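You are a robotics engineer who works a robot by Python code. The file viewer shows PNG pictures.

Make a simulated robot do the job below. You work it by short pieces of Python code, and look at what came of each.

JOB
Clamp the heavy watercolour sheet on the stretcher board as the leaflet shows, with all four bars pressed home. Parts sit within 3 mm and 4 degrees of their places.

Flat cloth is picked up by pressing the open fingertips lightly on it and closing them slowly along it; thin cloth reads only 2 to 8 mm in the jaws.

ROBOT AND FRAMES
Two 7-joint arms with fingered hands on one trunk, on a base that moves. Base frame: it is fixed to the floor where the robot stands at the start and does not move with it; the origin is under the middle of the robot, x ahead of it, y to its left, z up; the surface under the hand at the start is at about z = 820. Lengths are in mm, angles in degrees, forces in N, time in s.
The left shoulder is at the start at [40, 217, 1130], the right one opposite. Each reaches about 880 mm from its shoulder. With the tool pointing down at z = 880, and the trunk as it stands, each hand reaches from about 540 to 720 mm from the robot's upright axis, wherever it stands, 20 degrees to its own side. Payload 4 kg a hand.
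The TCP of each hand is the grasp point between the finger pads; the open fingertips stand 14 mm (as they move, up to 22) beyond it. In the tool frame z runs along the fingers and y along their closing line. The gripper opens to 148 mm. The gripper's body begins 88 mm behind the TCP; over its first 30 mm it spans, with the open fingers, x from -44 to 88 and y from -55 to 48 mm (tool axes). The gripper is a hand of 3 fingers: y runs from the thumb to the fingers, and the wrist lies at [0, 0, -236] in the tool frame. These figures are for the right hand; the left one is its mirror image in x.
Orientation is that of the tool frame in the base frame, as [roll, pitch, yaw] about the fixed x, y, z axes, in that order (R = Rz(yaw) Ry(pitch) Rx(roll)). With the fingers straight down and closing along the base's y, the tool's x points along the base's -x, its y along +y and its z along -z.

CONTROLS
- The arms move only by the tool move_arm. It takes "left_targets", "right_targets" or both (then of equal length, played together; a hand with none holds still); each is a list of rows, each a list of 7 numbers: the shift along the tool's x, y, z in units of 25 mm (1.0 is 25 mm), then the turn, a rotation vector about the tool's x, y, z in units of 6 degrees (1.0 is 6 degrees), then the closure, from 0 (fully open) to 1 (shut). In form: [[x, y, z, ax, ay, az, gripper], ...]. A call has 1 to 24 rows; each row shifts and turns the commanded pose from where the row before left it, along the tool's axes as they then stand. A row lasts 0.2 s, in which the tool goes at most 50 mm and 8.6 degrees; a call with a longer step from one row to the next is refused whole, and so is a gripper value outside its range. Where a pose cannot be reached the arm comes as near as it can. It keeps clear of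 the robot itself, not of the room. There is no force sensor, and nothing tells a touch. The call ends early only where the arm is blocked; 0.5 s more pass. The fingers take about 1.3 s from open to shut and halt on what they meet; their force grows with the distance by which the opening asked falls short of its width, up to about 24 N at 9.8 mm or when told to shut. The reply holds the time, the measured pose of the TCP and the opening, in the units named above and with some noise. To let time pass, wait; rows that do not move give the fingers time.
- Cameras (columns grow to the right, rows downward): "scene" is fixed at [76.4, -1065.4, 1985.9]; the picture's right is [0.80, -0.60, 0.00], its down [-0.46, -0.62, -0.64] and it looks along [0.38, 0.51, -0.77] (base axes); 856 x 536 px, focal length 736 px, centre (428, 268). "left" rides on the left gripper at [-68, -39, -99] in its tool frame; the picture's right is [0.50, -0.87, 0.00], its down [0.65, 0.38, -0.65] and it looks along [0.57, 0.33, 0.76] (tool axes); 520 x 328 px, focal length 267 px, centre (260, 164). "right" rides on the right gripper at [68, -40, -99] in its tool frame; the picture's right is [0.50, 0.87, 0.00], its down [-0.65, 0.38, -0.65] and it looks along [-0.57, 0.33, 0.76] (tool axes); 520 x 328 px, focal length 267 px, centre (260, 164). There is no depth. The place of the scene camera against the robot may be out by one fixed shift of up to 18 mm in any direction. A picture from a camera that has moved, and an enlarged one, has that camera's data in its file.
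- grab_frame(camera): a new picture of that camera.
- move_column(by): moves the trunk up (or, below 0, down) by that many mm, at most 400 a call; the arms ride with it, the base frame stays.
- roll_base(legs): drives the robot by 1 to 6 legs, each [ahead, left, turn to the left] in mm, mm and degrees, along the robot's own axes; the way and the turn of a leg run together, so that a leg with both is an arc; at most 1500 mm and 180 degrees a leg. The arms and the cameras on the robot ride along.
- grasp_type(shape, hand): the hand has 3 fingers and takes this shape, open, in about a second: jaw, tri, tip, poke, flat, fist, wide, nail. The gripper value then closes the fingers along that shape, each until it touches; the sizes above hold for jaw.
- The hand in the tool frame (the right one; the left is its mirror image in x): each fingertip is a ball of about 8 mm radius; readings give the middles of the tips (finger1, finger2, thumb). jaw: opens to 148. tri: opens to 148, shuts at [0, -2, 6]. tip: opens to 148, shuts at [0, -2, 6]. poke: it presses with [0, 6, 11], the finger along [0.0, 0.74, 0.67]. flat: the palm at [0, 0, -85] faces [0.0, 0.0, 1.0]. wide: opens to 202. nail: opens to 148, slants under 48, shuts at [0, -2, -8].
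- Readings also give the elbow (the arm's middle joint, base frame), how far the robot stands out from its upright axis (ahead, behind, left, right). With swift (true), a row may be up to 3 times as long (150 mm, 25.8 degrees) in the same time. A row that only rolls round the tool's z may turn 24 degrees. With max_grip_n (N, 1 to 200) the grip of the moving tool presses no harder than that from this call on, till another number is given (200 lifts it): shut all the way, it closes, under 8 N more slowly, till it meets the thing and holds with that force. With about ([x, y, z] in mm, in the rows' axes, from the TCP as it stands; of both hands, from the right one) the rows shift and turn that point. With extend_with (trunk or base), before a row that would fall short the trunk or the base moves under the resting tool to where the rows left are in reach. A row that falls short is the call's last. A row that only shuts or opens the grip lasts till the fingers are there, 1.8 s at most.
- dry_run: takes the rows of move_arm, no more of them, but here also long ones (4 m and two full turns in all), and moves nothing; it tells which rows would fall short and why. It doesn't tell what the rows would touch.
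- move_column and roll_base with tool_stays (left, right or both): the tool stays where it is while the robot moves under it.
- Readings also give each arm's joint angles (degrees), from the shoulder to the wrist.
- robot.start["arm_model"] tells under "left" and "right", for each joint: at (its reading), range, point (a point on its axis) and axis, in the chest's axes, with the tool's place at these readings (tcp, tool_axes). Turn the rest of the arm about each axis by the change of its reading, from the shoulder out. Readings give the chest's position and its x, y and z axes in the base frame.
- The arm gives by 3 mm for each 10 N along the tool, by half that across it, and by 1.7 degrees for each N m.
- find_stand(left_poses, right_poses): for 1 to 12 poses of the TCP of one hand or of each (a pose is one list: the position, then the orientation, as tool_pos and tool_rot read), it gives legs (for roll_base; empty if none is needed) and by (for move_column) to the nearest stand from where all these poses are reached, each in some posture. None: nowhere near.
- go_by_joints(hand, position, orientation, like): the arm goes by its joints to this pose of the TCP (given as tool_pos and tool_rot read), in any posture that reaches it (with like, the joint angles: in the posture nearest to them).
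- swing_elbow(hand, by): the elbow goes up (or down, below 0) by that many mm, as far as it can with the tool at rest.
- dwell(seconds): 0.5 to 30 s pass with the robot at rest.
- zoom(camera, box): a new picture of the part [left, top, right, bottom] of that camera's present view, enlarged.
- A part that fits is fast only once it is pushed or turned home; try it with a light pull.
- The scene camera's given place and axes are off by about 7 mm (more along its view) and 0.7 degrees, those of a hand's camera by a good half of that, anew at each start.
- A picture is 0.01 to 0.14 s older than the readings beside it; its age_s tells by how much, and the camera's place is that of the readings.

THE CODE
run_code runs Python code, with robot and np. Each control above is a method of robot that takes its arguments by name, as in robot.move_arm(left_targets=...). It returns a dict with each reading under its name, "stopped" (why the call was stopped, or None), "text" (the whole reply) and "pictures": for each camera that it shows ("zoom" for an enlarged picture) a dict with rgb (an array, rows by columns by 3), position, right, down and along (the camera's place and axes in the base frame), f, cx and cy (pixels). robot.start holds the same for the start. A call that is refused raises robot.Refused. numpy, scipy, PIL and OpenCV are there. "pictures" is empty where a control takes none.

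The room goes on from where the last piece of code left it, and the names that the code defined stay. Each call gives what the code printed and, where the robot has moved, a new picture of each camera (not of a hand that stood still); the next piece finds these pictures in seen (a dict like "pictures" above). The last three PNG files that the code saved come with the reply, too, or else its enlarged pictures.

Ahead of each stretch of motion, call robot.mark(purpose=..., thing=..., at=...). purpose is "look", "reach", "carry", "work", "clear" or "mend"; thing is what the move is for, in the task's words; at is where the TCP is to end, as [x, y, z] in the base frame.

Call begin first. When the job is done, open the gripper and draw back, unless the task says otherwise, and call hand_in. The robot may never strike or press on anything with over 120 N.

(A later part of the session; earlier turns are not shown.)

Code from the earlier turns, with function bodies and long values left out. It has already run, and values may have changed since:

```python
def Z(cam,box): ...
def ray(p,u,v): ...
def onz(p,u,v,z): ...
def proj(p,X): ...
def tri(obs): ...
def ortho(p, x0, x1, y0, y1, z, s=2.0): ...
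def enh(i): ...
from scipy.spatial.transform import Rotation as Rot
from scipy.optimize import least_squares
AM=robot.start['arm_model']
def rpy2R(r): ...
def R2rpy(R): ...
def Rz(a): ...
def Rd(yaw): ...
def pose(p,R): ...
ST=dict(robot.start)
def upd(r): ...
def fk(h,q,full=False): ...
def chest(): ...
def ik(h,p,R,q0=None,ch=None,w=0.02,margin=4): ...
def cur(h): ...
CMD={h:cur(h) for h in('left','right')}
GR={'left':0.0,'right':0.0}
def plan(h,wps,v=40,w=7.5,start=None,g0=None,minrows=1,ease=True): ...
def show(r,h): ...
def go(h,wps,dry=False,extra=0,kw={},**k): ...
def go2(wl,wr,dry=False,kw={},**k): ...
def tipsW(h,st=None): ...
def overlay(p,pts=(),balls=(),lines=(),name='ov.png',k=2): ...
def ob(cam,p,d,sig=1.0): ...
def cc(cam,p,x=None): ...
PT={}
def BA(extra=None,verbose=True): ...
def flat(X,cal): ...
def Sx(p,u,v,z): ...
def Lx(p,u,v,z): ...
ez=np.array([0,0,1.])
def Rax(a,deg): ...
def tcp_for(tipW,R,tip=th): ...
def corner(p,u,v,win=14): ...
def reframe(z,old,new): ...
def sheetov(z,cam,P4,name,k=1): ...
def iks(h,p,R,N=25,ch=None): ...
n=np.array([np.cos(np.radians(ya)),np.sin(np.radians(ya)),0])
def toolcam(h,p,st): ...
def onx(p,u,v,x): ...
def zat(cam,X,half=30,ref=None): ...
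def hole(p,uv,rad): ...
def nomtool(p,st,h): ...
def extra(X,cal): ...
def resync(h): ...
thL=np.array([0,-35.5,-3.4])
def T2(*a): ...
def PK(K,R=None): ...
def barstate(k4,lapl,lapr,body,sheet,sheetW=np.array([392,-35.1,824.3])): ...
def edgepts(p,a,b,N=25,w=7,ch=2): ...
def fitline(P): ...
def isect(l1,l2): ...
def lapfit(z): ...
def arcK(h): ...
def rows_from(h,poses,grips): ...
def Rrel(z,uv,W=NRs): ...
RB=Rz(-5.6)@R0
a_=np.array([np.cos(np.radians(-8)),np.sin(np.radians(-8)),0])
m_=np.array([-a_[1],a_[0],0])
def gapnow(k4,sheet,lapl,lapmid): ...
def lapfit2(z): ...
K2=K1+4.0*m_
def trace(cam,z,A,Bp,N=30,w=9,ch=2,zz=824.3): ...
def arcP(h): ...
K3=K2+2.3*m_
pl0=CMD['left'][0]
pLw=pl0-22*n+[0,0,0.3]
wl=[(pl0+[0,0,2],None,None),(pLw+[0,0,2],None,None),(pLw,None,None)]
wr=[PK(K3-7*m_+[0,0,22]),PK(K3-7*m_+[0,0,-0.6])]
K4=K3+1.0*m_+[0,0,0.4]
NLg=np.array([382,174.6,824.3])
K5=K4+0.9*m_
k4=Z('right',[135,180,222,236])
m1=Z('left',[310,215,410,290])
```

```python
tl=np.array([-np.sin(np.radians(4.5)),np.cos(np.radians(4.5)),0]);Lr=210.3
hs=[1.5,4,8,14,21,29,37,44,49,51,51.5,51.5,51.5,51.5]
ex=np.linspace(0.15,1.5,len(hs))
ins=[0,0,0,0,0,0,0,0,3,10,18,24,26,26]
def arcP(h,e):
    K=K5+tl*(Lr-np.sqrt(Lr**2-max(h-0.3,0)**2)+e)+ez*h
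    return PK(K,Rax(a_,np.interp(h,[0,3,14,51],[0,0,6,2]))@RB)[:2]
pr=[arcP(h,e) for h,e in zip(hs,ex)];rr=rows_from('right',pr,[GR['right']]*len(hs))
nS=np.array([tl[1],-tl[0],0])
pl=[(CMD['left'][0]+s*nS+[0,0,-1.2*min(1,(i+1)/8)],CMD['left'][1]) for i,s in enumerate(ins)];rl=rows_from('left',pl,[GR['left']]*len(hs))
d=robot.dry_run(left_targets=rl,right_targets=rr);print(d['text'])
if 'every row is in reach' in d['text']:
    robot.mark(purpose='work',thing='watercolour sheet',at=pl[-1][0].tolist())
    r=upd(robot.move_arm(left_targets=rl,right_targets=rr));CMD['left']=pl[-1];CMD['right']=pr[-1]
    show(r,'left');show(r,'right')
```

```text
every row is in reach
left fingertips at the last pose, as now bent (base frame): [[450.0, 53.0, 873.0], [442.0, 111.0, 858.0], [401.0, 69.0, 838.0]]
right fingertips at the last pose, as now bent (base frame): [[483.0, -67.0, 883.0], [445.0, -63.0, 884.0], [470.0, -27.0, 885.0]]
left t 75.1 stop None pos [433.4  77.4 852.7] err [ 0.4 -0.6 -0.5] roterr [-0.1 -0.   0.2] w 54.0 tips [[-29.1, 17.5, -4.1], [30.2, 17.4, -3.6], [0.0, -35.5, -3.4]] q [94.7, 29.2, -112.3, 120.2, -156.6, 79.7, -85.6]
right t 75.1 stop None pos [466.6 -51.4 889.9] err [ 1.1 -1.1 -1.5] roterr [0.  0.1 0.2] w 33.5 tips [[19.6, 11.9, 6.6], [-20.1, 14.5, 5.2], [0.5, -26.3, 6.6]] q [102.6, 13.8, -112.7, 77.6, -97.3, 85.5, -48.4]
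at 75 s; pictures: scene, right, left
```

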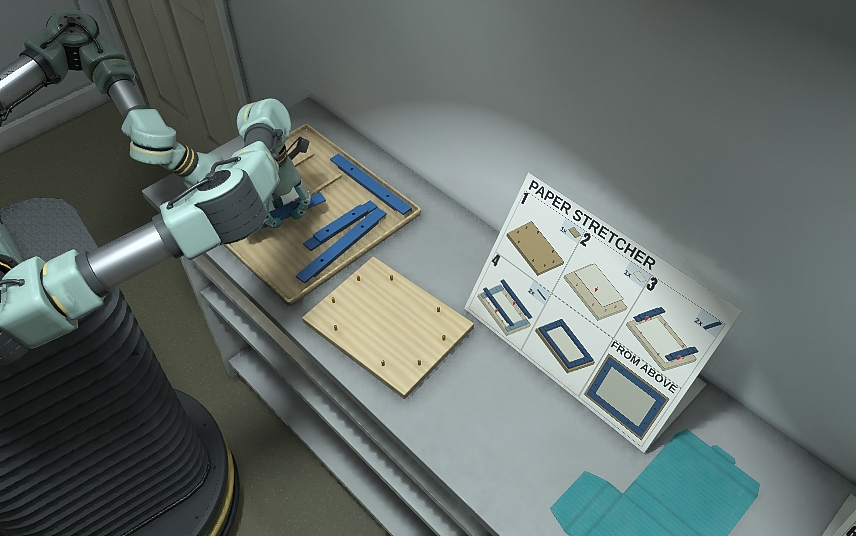

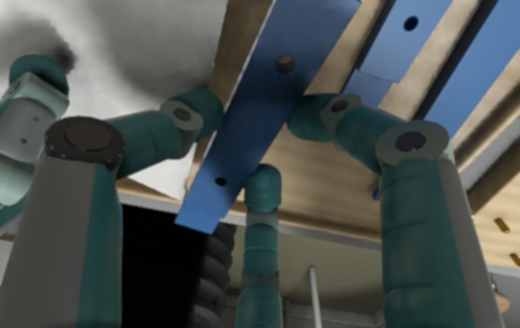

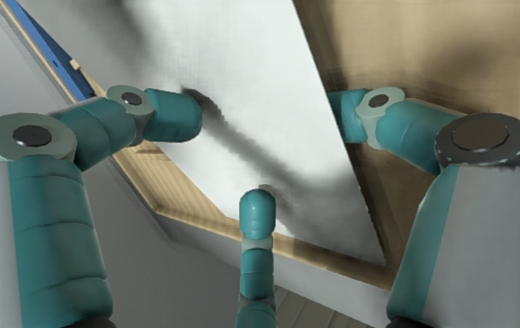

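```python
p1=CMD['right'][0];R1=CMD['right'][1]
w=[(arcP(43,1.0)[0],arcP(43,1.0)[1],None),(arcP(36,-1.0)[0],arcP(36,-1.0)[1],None),(p1+[0,-22,-12],RB,None),(p1+[0,-80,5],RB,None)]
robot.mark(purpose='clear',thing='short bar',at=w[-1][0].tolist())
r=go('right',w[:2],v=5,ease=False)
r=go('right',w[2:],v=22)
n1=Z('scene',[195,150,345,255]);fl=Z('left',[100,0,420,290])
```

```text
right t 76.4 stop None pos [466.6 -58.  873.7] err [ 0.7 -1.5 -1.6] roterr [-0.1  0.  -0.1] w 33.3 tips [[20.0, 12.8, 6.2], [-19.8, 13.9, 4.8], [0.1, -27.1, 6.1]] q [100.8, 15.7, -112.4, 79.0, -98.1, 82.7, -47.1]
right t 78.2 stop None pos [ 467.3 -131.7  895.5] err [ 1.8 -1.4 -0.9] roterr [ 0.1 -0.3 -0. ] w 33.6 tips [[19.2, 12.9, 6.4], [-20.8, 13.4, 5.3], [0.1, -27.1, 6.1]] q [105.2, 22.7, -115.7, 82.9, -98.4, 86.3, -52.7]
at 78 s; pictures: scene, right, 266_zoom.png, 267_zoom.png
```

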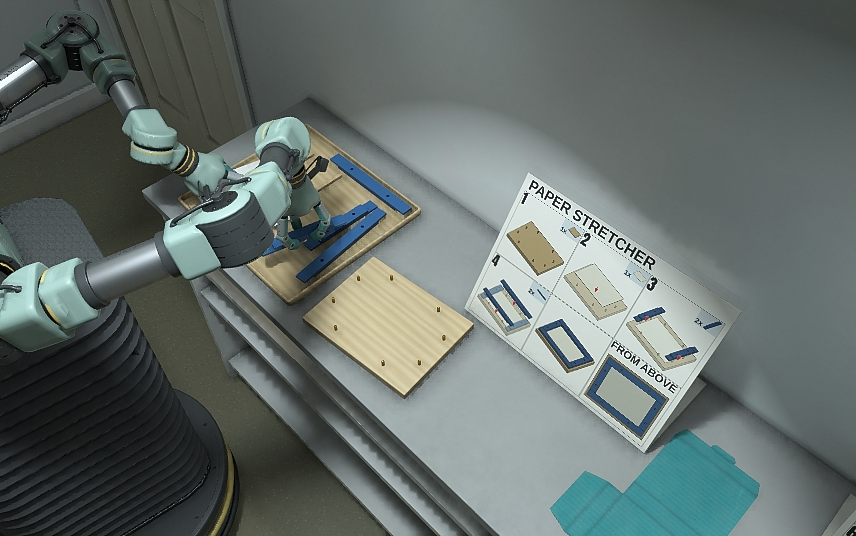

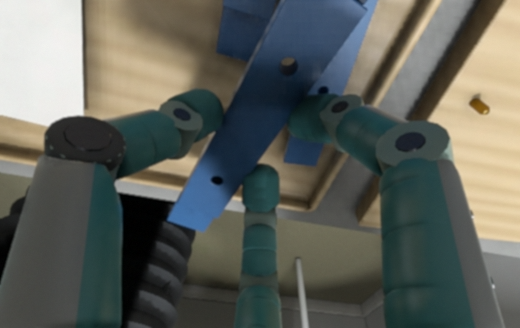

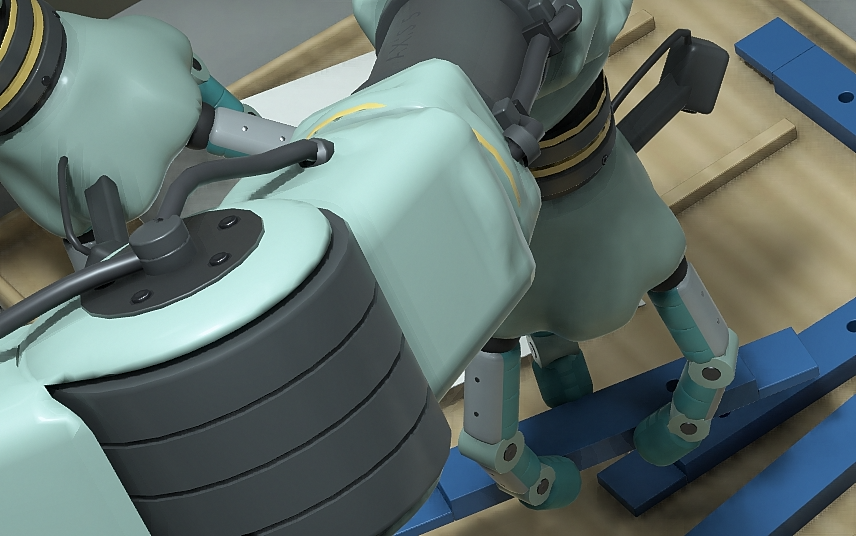

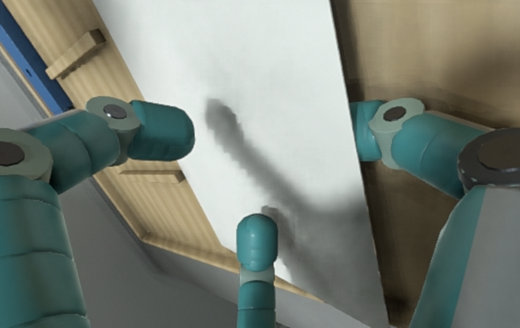

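```python
q=cc('left',fl)
F1=onz(q,93,0,824.0);F2=onz(q,223,247,824.0);print(F1,F2,np.degrees(np.arctan2(-(F2-F1)[0],(F2-F1)[1])))
ys=np.degrees(np.arctan2(-(F2-F1)[0],(F2-F1)[1]));nS=np.array([np.cos(np.radians(ys)),np.sin(np.radians(ys)),0]);tS=np.array([-nS[1],nS[0],0])
for uv in((329,0),(352,130),(387,320)):
    o,d=ray(q,*uv)
    ss=np.linspace(60,260,2001);X=o+ss[:,None]*d;V=X-F2;dist=np.hypot(V@nS,V[:,2]);i=np.argmin(abs(dist-148));print('near edge',X[i])
print(tipsW('left'),'thumb cmd',CMD['left'][0]+CMD['left'][1]@thL)
```

```text
[542.6  -2.2 824. ] [532.8 188.3 824. ] 2.9418626601847424
near edge [394.8  24.2 847.1]
near edge [393.   59.9 847.2]
near edge [387.8 159.6 846.5]
[[449.6  54.  871.3]
 [441.9 110.8 856.3]
 [402.5  68.9 836.4]] thumb cmd [401.9  69.9 837.7]
at 78 s; pictures: none, as the robot has not moved
```

```python
def thumb_tool(g):
    return np.array([0,-np.interp(g,[0.45,0.63,0.70,0.96,1],[48.5,35.5,30.3,11,10]),np.interp(g,[0.45,0.63,0.70,1],[6,-3.4,-7.8,-8])])
def thumb_arc(F,nn,th,s,Rr=8.4):
    a=np.radians(th);return F-nn*s*np.cos(a)+ez*s*np.sin(a)-Rr*(nn*np.sin(a)+ez*np.cos(a))
th0=CMD['left'][0]+CMD['left'][1]@thL
F=th0-(thumb_arc(np.zeros(3),nS,9,137));print(F)
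ths=[11,15,21,28,35,42,49,55,60,63.5,65,65]
gs=[.63,.63,.63,.64,.67,.72,.78,.85,.92,.97,.985,.985]
pl=[]
for th_,g in zip(ths,gs):
    u=(th_-9)/56;rho=np.interp(th_,[9,40],[14,0]);phi=32-7*u;yw=np.interp(th_,[9,40],[7.7,ys])
    nn=np.array([np.cos(np.radians(yw)),np.sin(np.radians(yw)),0]);tt=np.array([-nn[1],nn[0],0])
    R=Rax(nn,-rho)@Rax(tt,-phi)@Rd(yw-90)
    pl.append((thumb_arc(F,nS,th_,137-6*u)-R@thumb_tool(g),R))
rl=rows_from('left',pl,gs)
d=robot.dry_run(left_targets=rl);print(d['text'])
if 'every row is in reach' in d['text']:
    robot.mark(purpose='reach',thing='watercolour sheet',at=pl[-1][0].tolist())
    r=upd(robot.move_arm(left_targets=rl));CMD['left']=pl[-1];GR['left']=gs[-1]
    show(r,'left');print(tipsW('left'))
    n1=Z('scene',[195,120,345,235])
```

```text
[538.4  76.9 824.6]
every row is in reach
left fingertips at the last pose, as now bent (base frame): [[504.0, 45.0, 948.0], [501.0, 104.0, 948.0], [454.0, 72.0, 925.0]]
left t 81.2 stop None pos [488.6  73.2 936.5] err [ 0.4 -1.1 -0.4] roterr [-0.1  0.2 -0. ] w 0.6 tips [[-4.7, 4.7, -8.5], [4.6, 4.3, -9.0], [1.0, -8.0, -8.9]] q [107.7, 20.5, -111.1, 99.5, -125.2, 81.9, -118.1]
[[489.5  68.6 946.2]
 [488.5  77.8 946.5]
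 [477.6  73.7 941.2]]
at 81 s; pictures: scene, left, 271_zoom.png
```

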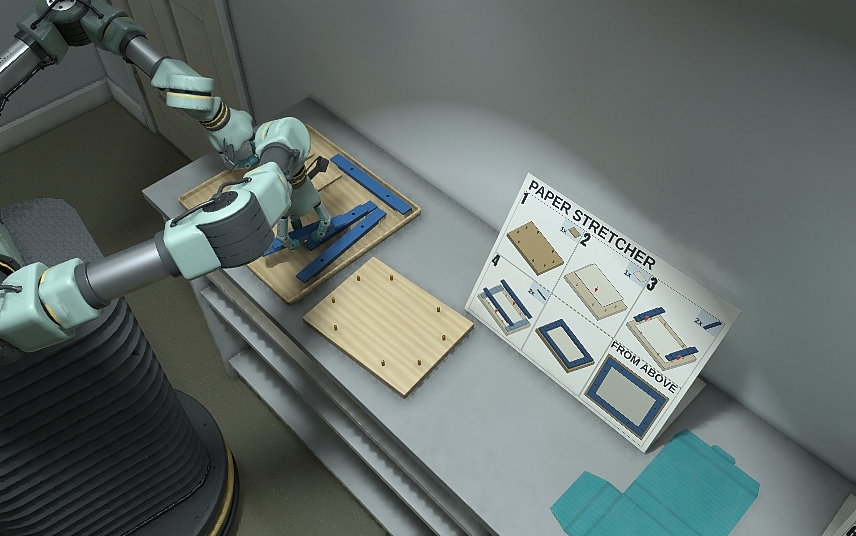

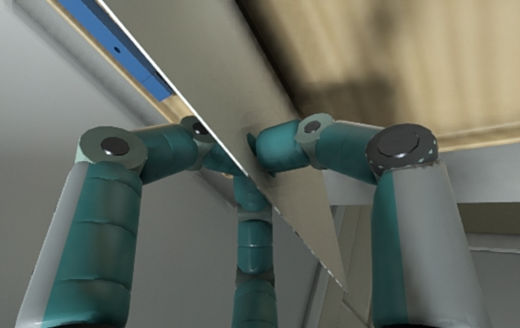

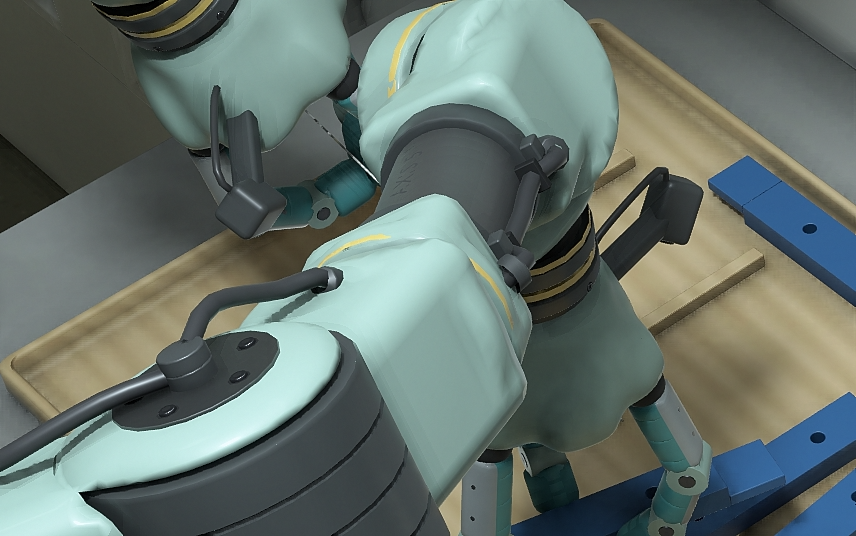

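```python
pins={k:PT[k].copy() for k in('NR','NL','LN','LF','FL','FR','RF','RN')}
Bc=np.mean(list(pins.values()),0);dv=(pins['FL']+pins['FR']-pins['NL']-pins['NR']);yB=np.degrees(np.arctan2(dv[1],dv[0]))
nB=np.array([np.cos(np.radians(yB)),np.sin(np.radians(yB)),0]);tB=np.array([-nB[1],nB[0],0]);print(Bc,yB)
print({k:(round((v-Bc)@nB,1),round((v-Bc)@tB,1)) for k,v in pins.items()})
def Rl(phi,yw=None):
    yw=yB if yw is None else yw
    return Rax([-np.sin(np.radians(yw)),np.cos(np.radians(yw)),0],-phi)@Rd(yw-90)
def B3(a,b,z): return np.array([*(Bc+a*nB+b*tB)[:2],z])
LP=[(B3(25,0,952),Rl(25)),(B3(-35,0,866),Rl(22)),(B3(-70,0,860),Rl(22)),([568,-100,840],Rd(8)),([540,-154,840],Rd(14)),([683,-39,840],Rd(-83)),([683,-39,900],Rd(-83)),(B3(0,109,857),Rd(yB)),(B3(-78,0,857),Rd(yB-90)),(B3(78,0,857),Rd(yB-90))]
RP=[(B3(0,-109,857),Rd(yB+180)),([480,-700,838],Rd(yB+180))]
def chest_at(x,y,hd,z=1128): return np.array([x+6*np.cos(np.radians(hd)),y+6*np.sin(np.radians(hd)),z]),Rz(hd)
def margin(h,q):
    rg=np.array(AM[h]['range']);return min((q-rg[:,0]).min(),(rg[:,1]-q).min())
for x,y,hd in((30,-280,-10),(30,-280,-20),(20,-220,-20),(0,-220,-30),(40,-340,-20),(10,-160,-35),(40,-340,0)):
    ch=chest_at(x,y,hd);o=[]
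    for h,PP,q0 in(('left',LP,[100,15,-110,90,-120,85,-60]),('right',RP,[100,15,-110,80,-100,85,-60])):
        for p,R in PP:
            q,e=ik(h,p,R,q0,ch=ch,margin=8);o.append('%d/%d/%d%s'%(q[1],q[3],q[4],'' if e<1 else ' E%d'%e))
    print((x,y,hd),o)
```

```text
[ 501.2 -373.7  853.8] 13.248672818319873
{'NR': (np.float64(-78.1), np.float64(-59.7)), 'NL': (np.float64(-78.1), np.float64(59.9)), 'LN': (np.float64(-35.0), np.float64(108.3)), 'LF': (np.float64(34.8), np.float64(108.6)), 'FL': (np.float64(77.8), np.float64(60.2)), 'FR': (np.float64(78.2), np.float64(-60.0)), 'RF': (np.float64(35.1), np.float64(-108.7)), 'RN': (np.float64(-34.8), np.float64(-108.6))}
(30, -280, -10) ['3/102/-118', '-1/108/-124', '-4/111/-126', '46/100/-113', '41/105/-116', '36/65/-90 E1', '37/68/-90 E6', '26/111/-118', '5/103/-109', '9/75/-104', '23/91/-103', '49/92/-104']
(30, -280, -20) ['14/111/-119', '8/116/-127', '4/119/-128', '61/109/-116', '55/114/-118', '55/76/-104', '55/77/-104', '39/120/-120', '16/112/-111', '23/87/-105', '9/80/-100', '34/81/-101']
(20, -220, -20) ['5/98/-117', '0/103/-122', '-2/106/-123', '52/105/-115', '46/109/-117', '48/74/-103', '48/75/-103', '30/111/-119', '8/99/-109', '13/74/-104', '14/76/-99', '35/70/-98']
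(0, -220, -30) ['17/105/-118', '12/109/-124', '9/112/-125', '66/108/-117', '60/113/-118', '62/78/-105', '62/78/-106', '43/116/-120', '20/105/-110', '27/81/-105', '-3/54/-97', '14/45/-96']
(40, -340, -20) ['22/122/-122', '15/128/-131', '11/131/-133', '70/110/-118', '65/118/-119', '58/77/-92 E1', '59/80/-96 E7', '49/127/-122', '24/123/-114', '32/97/-107', '3/82/-101', '31/90/-103']
(10, -160, -35) ['15/99/-117', '10/103/-122', '6/104/-122', '66/112/-118', '58/115/-119', '64/85/-107', '64/86/-108', '40/114/-120', '18/99/-109', '25/78/-105', '-5/45/-97', '0/11/-99 E7']
(40, -340, 0) ['2/105/-118', '-2/112/-126', '-5/116/-128', '39/93/-111', '36/100/-114', '29/63/-90 E21', '30/66/-90 E26', '24/110/-117', '3/106/-109', '4/75/-104', '30/103/-106', '61/109/-111']
at 81 s; pictures: none, as the robot has not moved
```

```python
bx,by,bh=ST['robot x, y, heading'];tx,ty,thd=25,-270,-18
def back(p,R):
    M_=Rz(bh-thd);return M_@(np.array(p,float)-[tx,ty,0])+[bx,by,0],M_@R
pLh,RLh=back(B3(15,0,995),Rl(25));pRh,RRh=back([480,-690,905],Rd(180+yB));print(pLh,pRh)
wl=[(CMD['left'][0]+[-6,0,30],None,None),(pLh,RLh,None)];wr=[(pRh,RRh,None)]
d=go2(wl,wr,v=25,w=5,dry=True)
if 'every row is in reach' in d['text']:
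    robot.mark(purpose='carry',thing='watercolour sheet',at=B3(15,0,995).tolist())
    r=go2(wl,wr,v=25,w=5)
    S4=r['pictures']
```

```text
[399.8  53.7 995. ] [ 464.5 -261.4  905. ]
10 every row is in reach
left fingertips at the last pose, as now bent (base frame): [[403.0, 49.0, 1005.0], [398.0, 58.0, 1005.0], [390.0, 47.0, 999.0]]
right fingertips at the last pose, as now bent (base frame): [[488.0, -264.0, 898.0], [454.0, -285.0, 899.0], [451.0, -240.0, 897.0]]
left t 84.1 stop None pos [399.5  53.6 994.5] err [-0.3 -0.1 -0.5] roterr [ 0.  -0.   0.1] w 0.2 tips [[-4.7, 4.7, -8.5], [4.6, 4.3, -9.0], [1.0, -8.0, -8.9]] q [117.2, 12.5, -108.3, 107.9, -121.3, 102.2, -88.3]
right t 84.1 stop None pos [ 464.2 -263.9  902.6] err [-0.3 -2.5 -2.4] roterr [-0.1 -0.2 -0.1] w 33.6 tips [[19.2, 12.9, 6.4], [-20.8, 13.4, 5.3], [0.1, -27.1, 6.1]] q [109.2, 37.0, -121.2, 84.5, -97.7, 86.4, -105.5]
at 84 s; pictures: scene, right, left
```

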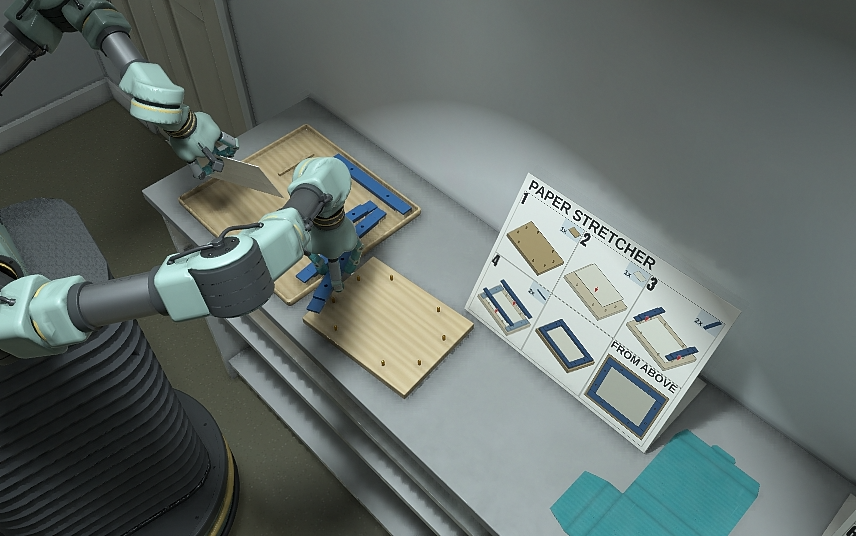

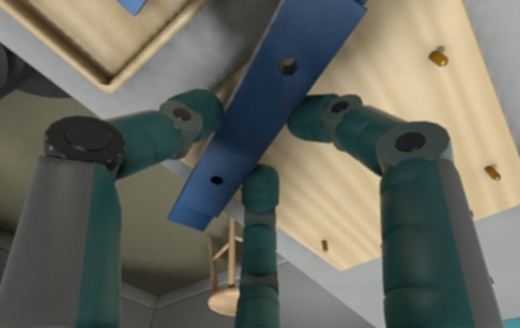

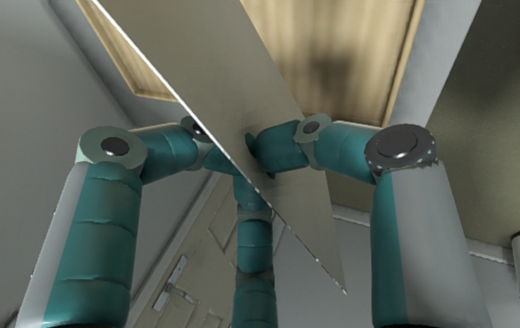

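```python
q=cc('right',seen['right']);foot=onz(q,212,232,0);print('stool foot',foot,'seat',onz(q,225,300,600))
th=np.radians(thd-bh);dl=Rz(-bh-(thd-bh)/2)@np.array([tx-bx,ty-by,0])/(np.sin(th/2)/(th/2));print(dl)
if np.linalg.norm(foot[:2]-[tx,ty])>900:
    robot.mark(purpose='carry',thing='watercolour sheet',at=B3(15,0,995).tolist())
    r=upd(robot.roll_base(legs=[[float(dl[0]),float(dl[1]),float(thd-bh)]]));print(r['text'])
    resync('left');resync('right')
```

```text
stool foot [ -493.8 -1317.5     0. ] seat [ -105.2 -1013.4   600. ]
[ 164.  -245.9    0. ]
time: 86.9
left_tool_pos: [515.5, -368.5, 994.2]
left_tool_rot: [155.0, 0.1, 103.4]
left_width: 0.2
left_shape: nail
left_fingertips: [[-4.7, 4.7, -8.5], [4.6, 4.3, -9.0], [1.0, -8.0, -8.9]]
left_joint angles: [117.2, 12.7, -108.3, 108.1, -121.3, 102.2, -88.3]
left_elbow: [458.9, -124.3, 1288.4]
right_tool_pos: [478.7, -690.8, 904.8]
right_tool_rot: [179.8, -0.1, 12.9]
right_width: 33.6
right_shape: jaw
right_fingertips: [[19.2, 12.9, 6.4], [-20.5, 12.9, 5.4], [0.1, -27.1, 6.1]]
right_joint angles: [109.2, 36.9, -121.1, 84.7, -97.7, 86.5, -105.3]
right_elbow: [215.0, -763.5, 1218.4]
trunk travel left (down, up): [-300.0, 206.0]
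robot x, y, heading: [23.2, -270.6, -17.7]
stands out: [627.0, 276.0, 331.0, 497.0]
chest position: [29.0, -268.8, 1128.8]
chest axes: [[0.9508, -0.3097, -0.0047], [0.3097, 0.9508, 0.0006], [0.0043, -0.002, 1.0]]
at 87 s; pictures: scene, right, left
```

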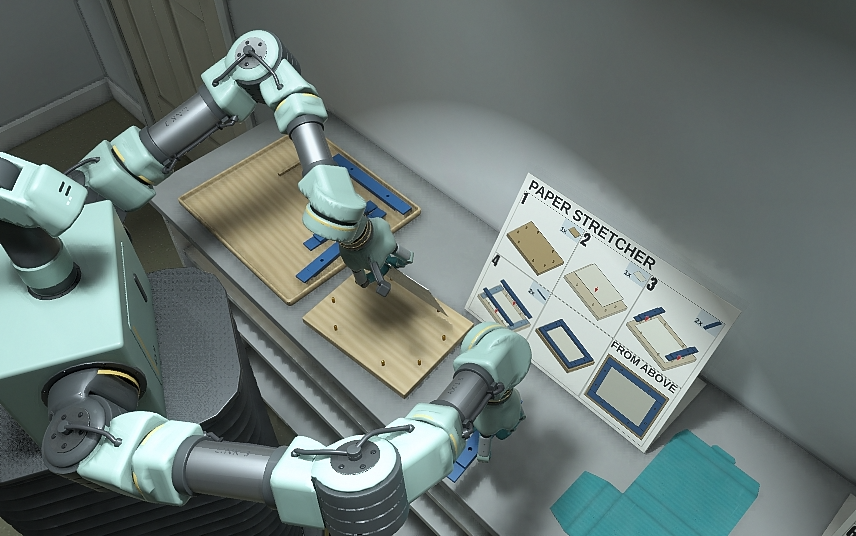

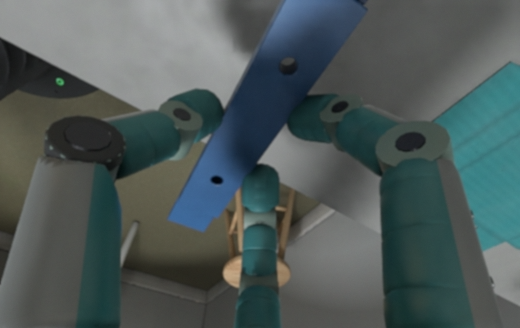

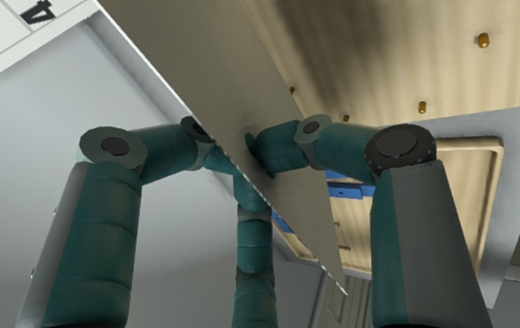

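```python
u1=Z('scene',[365,250,470,325]);u2=Z('left',[270,10,520,170]);u3=Z('left',[70,0,380,310]);S5=dict(seen);ST5=dict(ST)
```

```text
at 87 s; pictures: 278_zoom.png, 279_zoom.png, 280_zoom.png
```

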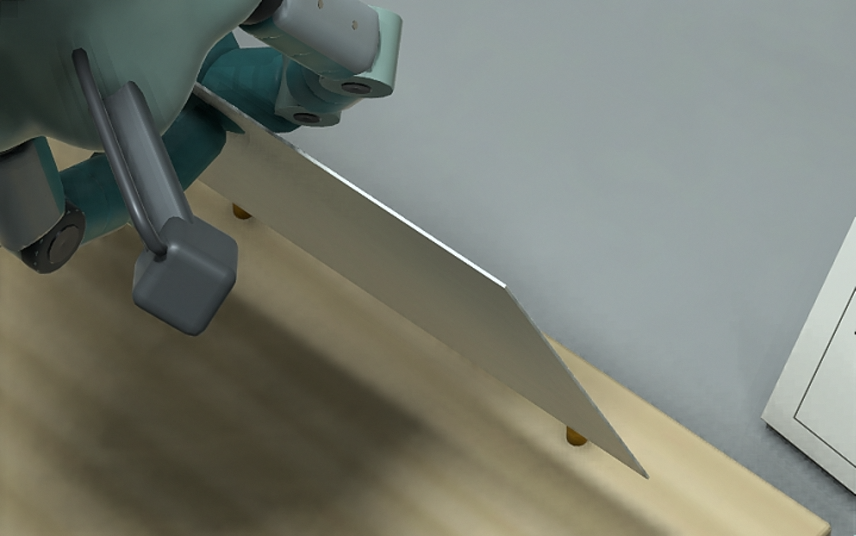

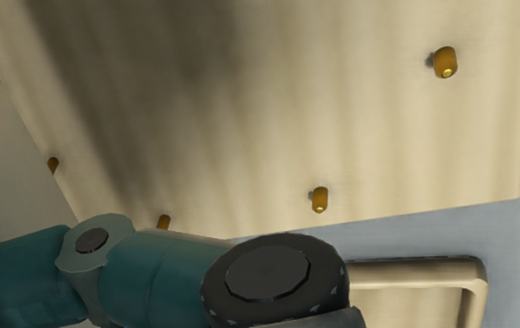

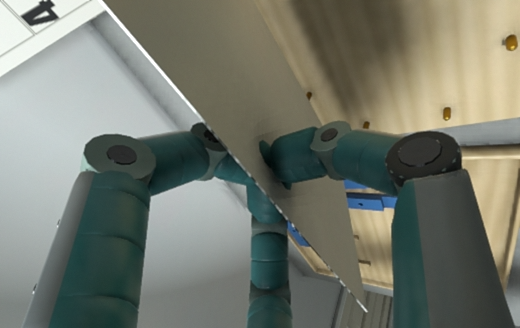

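```python
SW,SH=148.,210.
CN=dict(nr=[-SW/2,-SH/2,0],fr=[SW/2,-SH/2,0],fl=[SW/2,SH/2,0],nl=[-SW/2,SH/2,0])
ED=dict(near=('nr','nl'),far=('fr','fl'),left=('nl','fl'),right=('nr','fr'))
def fitsheet(obs,c0,R0_,prior=None):
    def f(x):
        R=Rot.from_rotvec(x[3:]).as_matrix()@R0_;W={k:c0+x[:3]+R@np.array(v) for k,v in CN.items()};r=[]
        for q,k,uv,s in obs:
            o,d=ray(q,*uv)
            if k in W:
                e=(W[k]-o)-d*((W[k]-o)@d);r+=list(e/s)
            else:
                A,B_=W[ED[k][0]],W[ED[k][1]];nn=np.cross(d,B_-A);r.append((A-o)@nn/np.linalg.norm(nn)/s)
        if prior: r+=list(prior(W))
        return np.array(r+list(x[:3]/50)+list(x[3:]/0.5))
    s=least_squares(f,np.zeros(6));R=Rot.from_rotvec(s.x[3:]).as_matrix()@R0_;c_=c0+s.x[:3]
    return c_,R,{k:c_+R@np.array(v) for k,v in CN.items()},np.abs(s.fun[:-6]).max()
def inB(X): return np.array([(X-Bc)@nB,(X-Bc)@tB,X[2]])
qs=cc('scene',u1);ql=cc('left',u3)
print('pins by left cam',inB(onz(cc('left',u2),448,73,853.8)),inB(onz(cc('left',u2),320,208,853.8)))
obs=[(qs,'nr',(505,288),.5),(qs,'fr',(648,478),.5),(qs,'far',(197,178),.5),(qs,'far',(400,313),.5),(qs,'near',(192,85),.5),(ql,'nl',(367,313),1),(ql,'near',(105,0),1),(ql,'near',(280,208),1),(ql,'far',(254,0),1),(ql,'far',(318,122),1),(ql,'left',(343,180),1)]
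cS,RS,W,e=fitsheet(obs,B3(40,0,940),Rax(tB,65)@Rz(yB));print(e)
for k,v in W.items(): print(k,inB(v))
pL,RL=CMD['left'];print('in tool',{k:(RL.T@(v-pL)).round(1) for k,v in W.items()})
```

```text
pins by left cam [-74.8  59.8 853.8] [-32.9 106.9 853.8]
1.8426341763909047
nr [   1.2  -99.  1015.2]
fr [ 58.5 -98.8 878.7]
fl [ 57.7 111.2 878.6]
nl [   0.4  111.  1015.1]
in tool {'nr': array([-100.8,   -4. ,  -24.8]), 'fr': array([-100.5,   -9.7,  123.1]), 'fl': array([109.5,  -9.8, 122.7]), 'nl': array([109.2,  -4.1, -25.2])}
at 87 s; pictures: none, as the robot has not moved
```

```python
BZ=840.3
p=CMD['left'][0]+11*nB-6*tB+[0,0,-35]
robot.mark(purpose='carry',thing='watercolour sheet',at=p.tolist())
r=go('left',[(p,None,None)],v=12)
u1=Z('scene',[385,275,470,345]);u2=Z('left',[250,20,520,200]);u3=Z('left',[70,0,380,310])
```

```text
left t 88.6 stop None pos [ 527.3 -374.1  957.9] err [-0.3 -2.3 -1.3] roterr [ 0.1 -0.1 -0.1] w 0.2 tips [[-4.7, 4.7, -8.5], [4.6, 4.3, -9.0], [1.0, -8.0, -8.9]] q [113.3, 12.0, -110.7, 106.7, -124.4, 99.5, -86.6]
at 89 s; pictures: scene, left, 282_zoom.png, 283_zoom.png, 284_zoom.png
```

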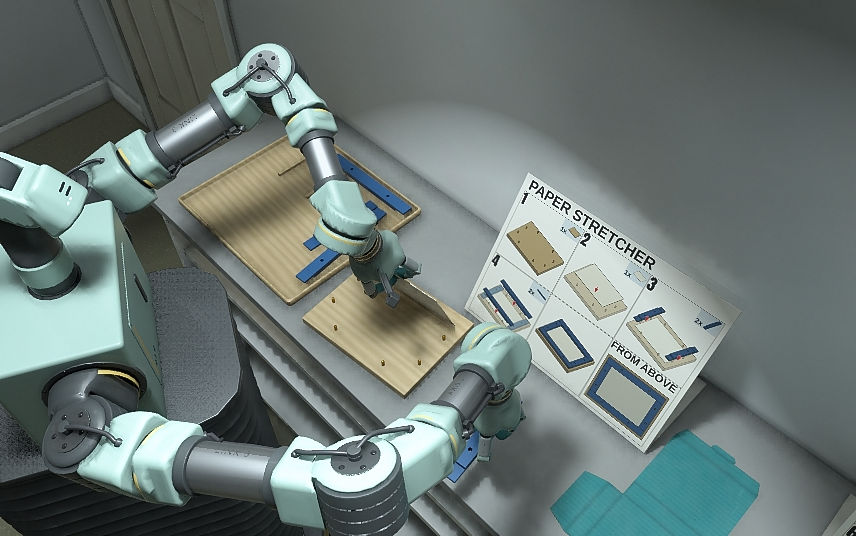

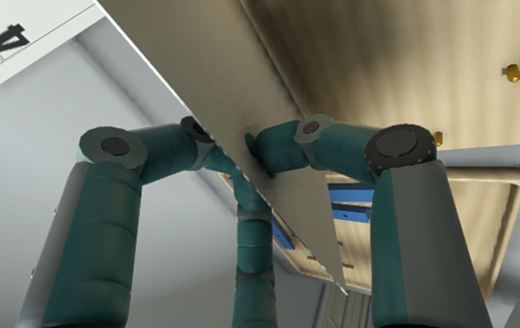

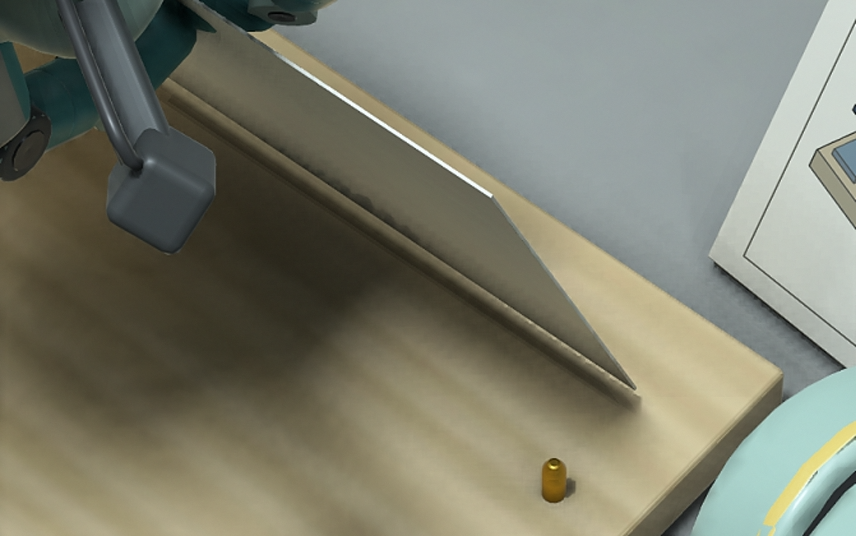

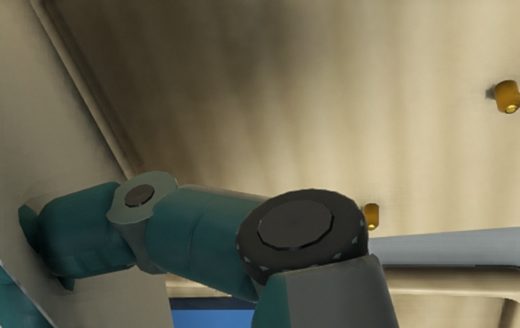

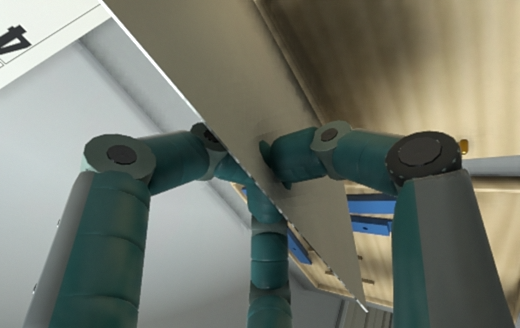

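```python
print('RF top',inB(Sx(u1,554,462,853.8)),'base',inB(Sx(u1,553.5,494,BZ)),'board corner',inB(Sx(u1,782,373,BZ)))
for z in(BZ+1.5,BZ+2.5,BZ+3.5): print(z,inB(Sx(u1,636,388,z)),inB(Sx(u1,168,77,z)))
v1=Z('scene',[425,312,475,344])
```

```text
RF top [  35.6 -108.1  853.8] base [  35.5 -108.3  840.3] board corner [  99.4 -128.7  840.3]
841.8 [  71.9 -104.6  841.8] [ 70.   47.8 841.8]
842.8 [  71.3 -105.1  842.8] [ 69.4  47.3 842.8]
843.8 [  70.8 -105.5  843.8] [ 68.9  46.7 843.8]
at 89 s; pictures: 286_zoom.png
```

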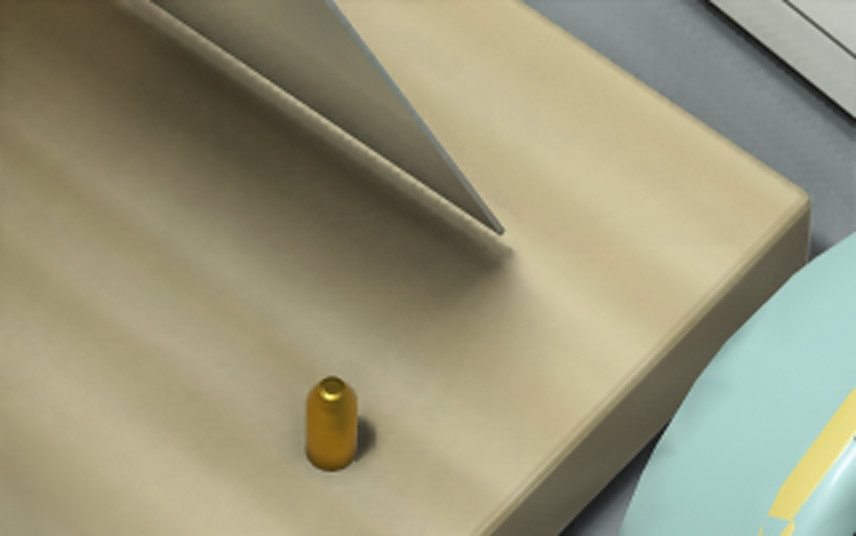

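```python
pL,RL=CMD['left'];piv=B3(70,0,842.8)
M_=Rz(-0.6);p=piv+M_@(pL-piv)+4.2*nB+0.8*tB+[0,0,-3.2]
robot.mark(purpose='carry',thing='watercolour sheet',at=p.tolist())
r=go('left',[(p,M_@RL,None)],v=2.5,extra=1)
u1=Z('scene',[385,275,470,345]);v1=Z('scene',[425,312,475,344])
```

```text
left t 89.9 stop None pos [ 530.3 -371.6  956.9] err [-1.  -2.   0.9] roterr [ 0.1 -0.1  0. ] w 0.2 tips [[-4.7, 4.7, -8.5], [4.6, 4.3, -9.0], [1.0, -8.0, -8.9]] q [113.0, 12.6, -111.1, 106.8, -124.7, 98.9, -87.1]
at 90 s; pictures: scene, left, 288_zoom.png, 289_zoom.png
```

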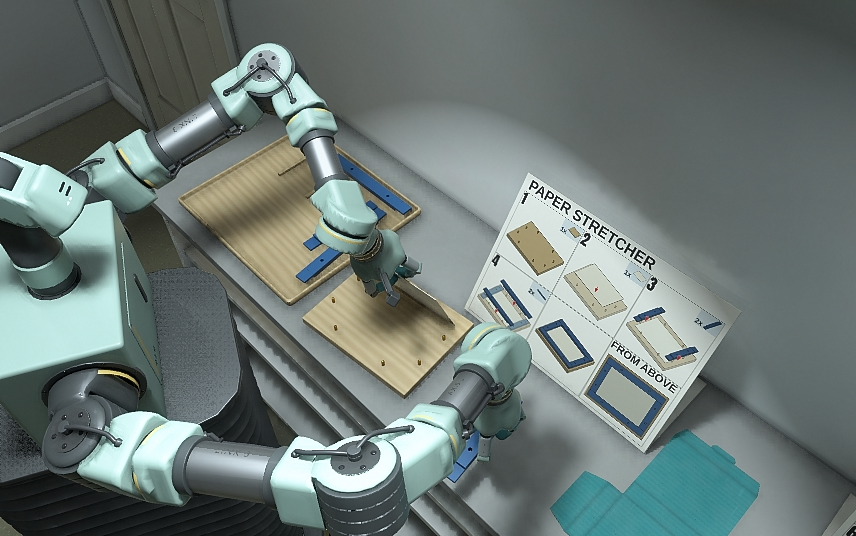

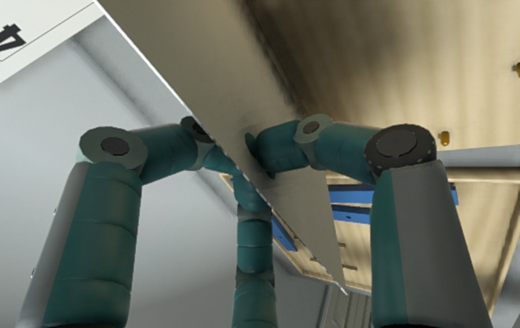

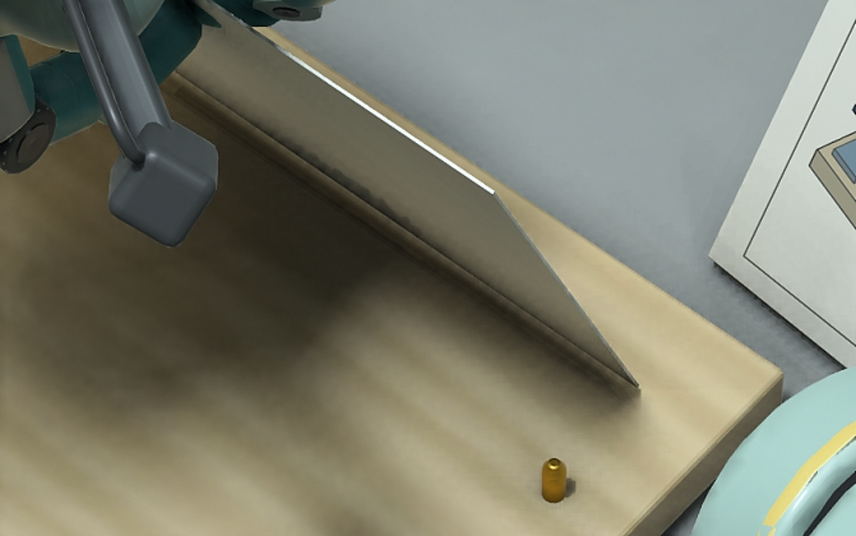

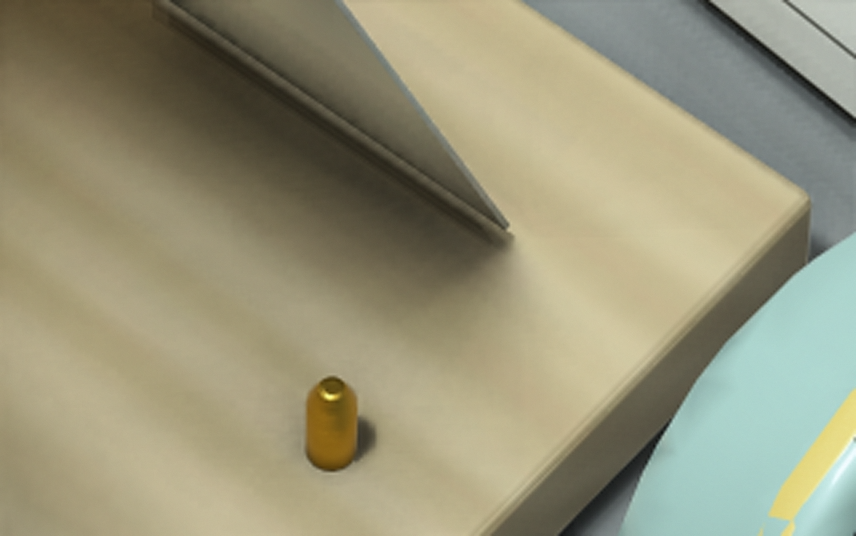

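```python
print('RF top',inB(Sx(v1,332,386,853.8)),'base',inB(Sx(v1,332,452,BZ)))
for z in(BZ,BZ+0.5,BZ+1,BZ+1.5): print(z,inB(Sx(v1,505,231,z)),inB(Sx(u1,176,73,z)),inB(Sx(v1,165,2,z)))
```

```text
RF top [  35.5 -108.3  853.8] base [  35.7 -108.5  840.3]
840.3 [  72.9 -104.3  840.3] [ 73.1  47.9 840.3] [ 72.6 -52.4 840.3]
840.8 [  72.6 -104.5  840.8] [ 72.8  47.7 840.8] [ 72.3 -52.6 840.8]
841.3 [  72.3 -104.7  841.3] [ 72.6  47.4 841.3] [ 72.  -52.8 841.3]
841.8 [  72.  -104.9  841.8] [ 72.3  47.1 841.8] [ 71.7 -53.1 841.8]
at 90 s; pictures: none, as the robot has not moved
```

```python
pL,RL=CMD['left'];th0=pL+RL@thumb_tool(0.985)
Fb=th0-thumb_arc(np.zeros(3),nB,67.3,131.5)+0.8*nB+1.2*ez;print(inB(Fb))
ywL=np.degrees(np.arctan2(RL[1,0],RL[0,0]))-90;print(ywL)
def arcL(th_,s,g,phi,dn=0,dz=0,tip=None):
    R=Rl(phi,ywL);return thumb_arc(Fb,nB,th_,s)+dn*nB+dz*ez-R@(thumb_tool(g) if tip is None else tip),R
ths=[67,65,60,53,45,37,30,24,19.5,17];gs=[.93,.86,.78,.72,.67,.64,.63,.63,.63,.63]
pl=[arcL(t,np.interp(t,[12,67],[139,131.5]),g,np.interp(t,[20,67],[20,25])) for t,g in zip(ths,gs)]
rl=rows_from('left',pl,gs)
d=robot.dry_run(left_targets=rl);print(d['text'])
if 'every row is in reach' in d['text']:
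    robot.mark(purpose='carry',thing='watercolour sheet',at=pl[-1][0].tolist())
    r=upd(robot.move_arm(left_targets=rl));CMD['left']=pl[-1];GR['left']=gs[-1]
    show(r,'left');print([inB(x) for x in tipsW('left')])
    u1=Z('scene',[300,255,480,400]);v1=Z('scene',[405,305,475,372])
```

```text
[ 76.8  -2.9 842. ]
12.800000000000011
every row is in reach
left fingertips at the last pose, as now bent (base frame): [[482.0, -388.0, 893.0], [479.0, -378.0, 893.0], [469.0, -386.0, 889.0]]
left t 92.5 stop None pos [ 479.5 -383.6  883. ] err [ 0.4 -1.5 -0.3] roterr [ 0.2 -0.3  0.1] w 53.1 tips [[-29.4, 17.2, -3.9], [29.8, 18.6, -4.1], [0.1, -34.7, -5.1]] q [104.7, 9.3, -111.8, 110.9, -128.1, 96.5, -76.4]
[array([ -8.8, -34.2, 892.6]), array([ -7.2,  25. , 893.4]), array([-57.7,  -4.3, 875.7])]
at 93 s; pictures: scene, left, 293_zoom.png, 294_zoom.png
```

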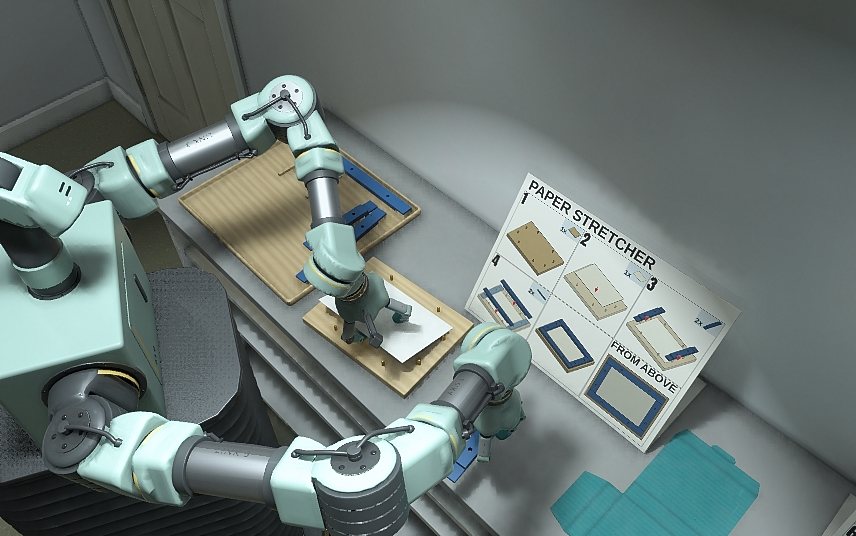

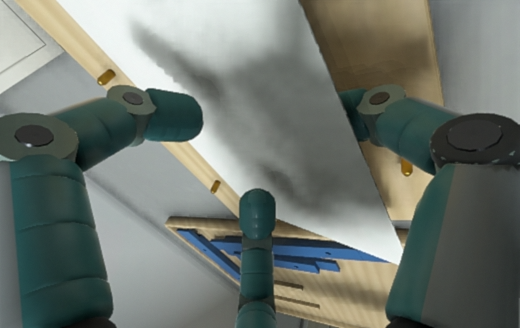

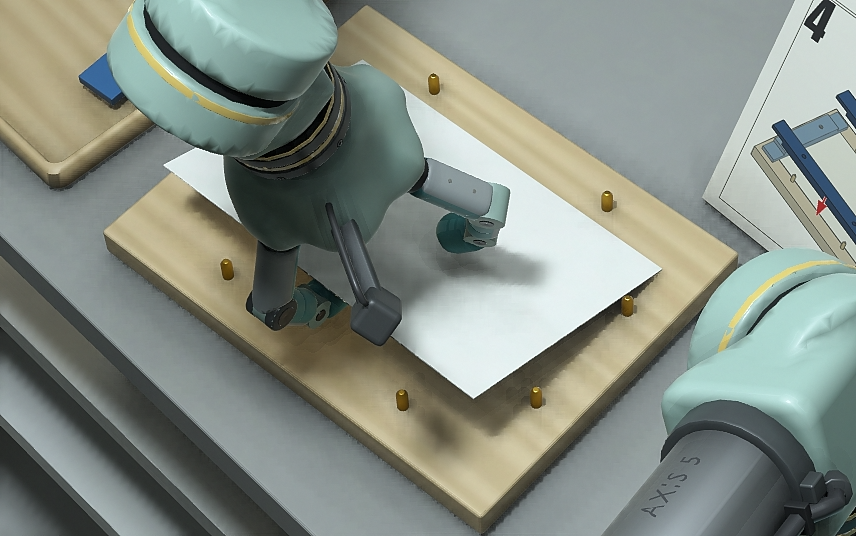

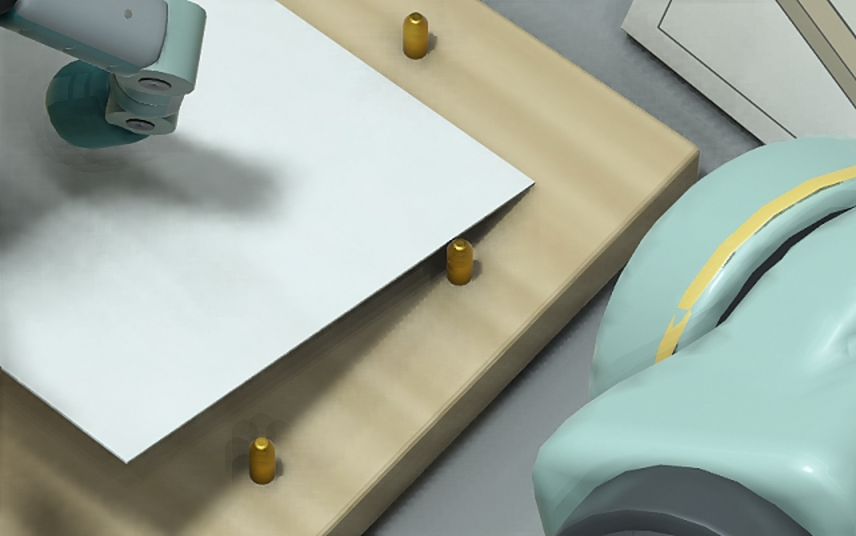

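```python
def sheetnow(u1,v1,fr,nr,nl=None,fl=None):
    qs=cc('scene',v1);qu=cc('scene',u1);Ffr=onz(qs,*fr,BZ+0.7);print('fr',inB(Ffr))
    if fl: print('fl',inB(onz(qu,*fl,BZ+0.7)))
    o,d=ray(qs,*nr);ss=np.linspace(1300,1500,8001);X=o+ss[:,None]*d;i=np.argmin(abs(np.linalg.norm(X-Ffr,axis=1)-147.8)+ (X[:,2]<BZ)*100+(X[:,2]>BZ+70)*100)
    print('nr',inB(X[i]))
    for dz in(-3,0,3): print('  nr at',inB(onz(qs,*nr,X[i][2]+dz)),'nl',inB(onz(qu,*nl,X[i][2]+dz)) if nl else '')
sheetnow(u1,v1,(536,183),(127,463),(164,165),(362,60))
print('FR base',inB(Sx(v1,415,50,BZ)),'RF',inB(Sx(v1,460,276,BZ)),'RN',inB(Sx(v1,262,475,BZ)))
fl=Z('left',[280,50,440,190])
```

```text
fr [  67.  -105.8  841. ]
fl [ 69.  104.3 841. ]
nr [-69.6 -99.8 878.7]
  nr at [-68.3 -98.5 875.7] nl [-65.6 113.3 875.7]
  nr at [-69.6 -99.8 878.7] nl [-66.9 111.4 878.7]
  nr at [ -71.  -101.1  881.7] nl [-68.3 109.6 881.7]
FR base [ 78.7 -59.2 840.3] RF [  35.7 -108.5  840.3] RN [ -34.9 -108.5  840.3]
at 93 s; pictures: 296_zoom.png
```

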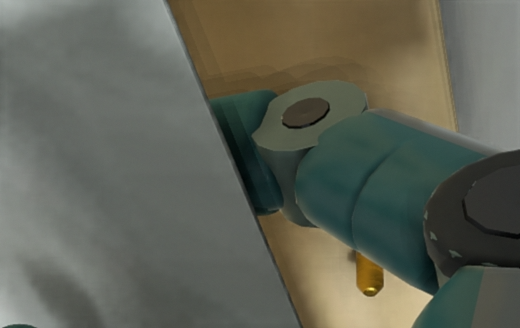

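```python
pL,RL=CMD['left']
w=[(pL+4.5*nB+[0,0,-6],None,0.62),(pL+3.0*nB+[0,0,-11],None,0.53)]
robot.mark(purpose='carry',thing='watercolour sheet',at=w[-1][0].tolist())
r=go('left',w,v=3,extra=1);print([inB(x) for x in tipsW('left')])
u1=Z('scene',[300,255,480,400]);v1=Z('scene',[405,305,475,372]);fl=Z('left',[280,50,440,190])
```

```text
left t 94.3 stop None pos [ 482.8 -383.6  870.7] err [ 0.8 -2.2 -1.6] roterr [ 0.2 -0.3  0.1] w 70.0 tips [[-36.4, 20.7, 4.2], [36.7, 20.9, 3.9], [0.2, -44.5, 4.6]] q [103.5, 9.2, -112.6, 110.3, -129.1, 95.7, -76.0]
[array([  0.5, -42. , 873.9]), array([  1. ,  31.1, 874.4]), array([-60.3,  -4.9, 850.9])]
at 94 s; pictures: scene, left, 298_zoom.png, 299_zoom.png, 300_zoom.png
```

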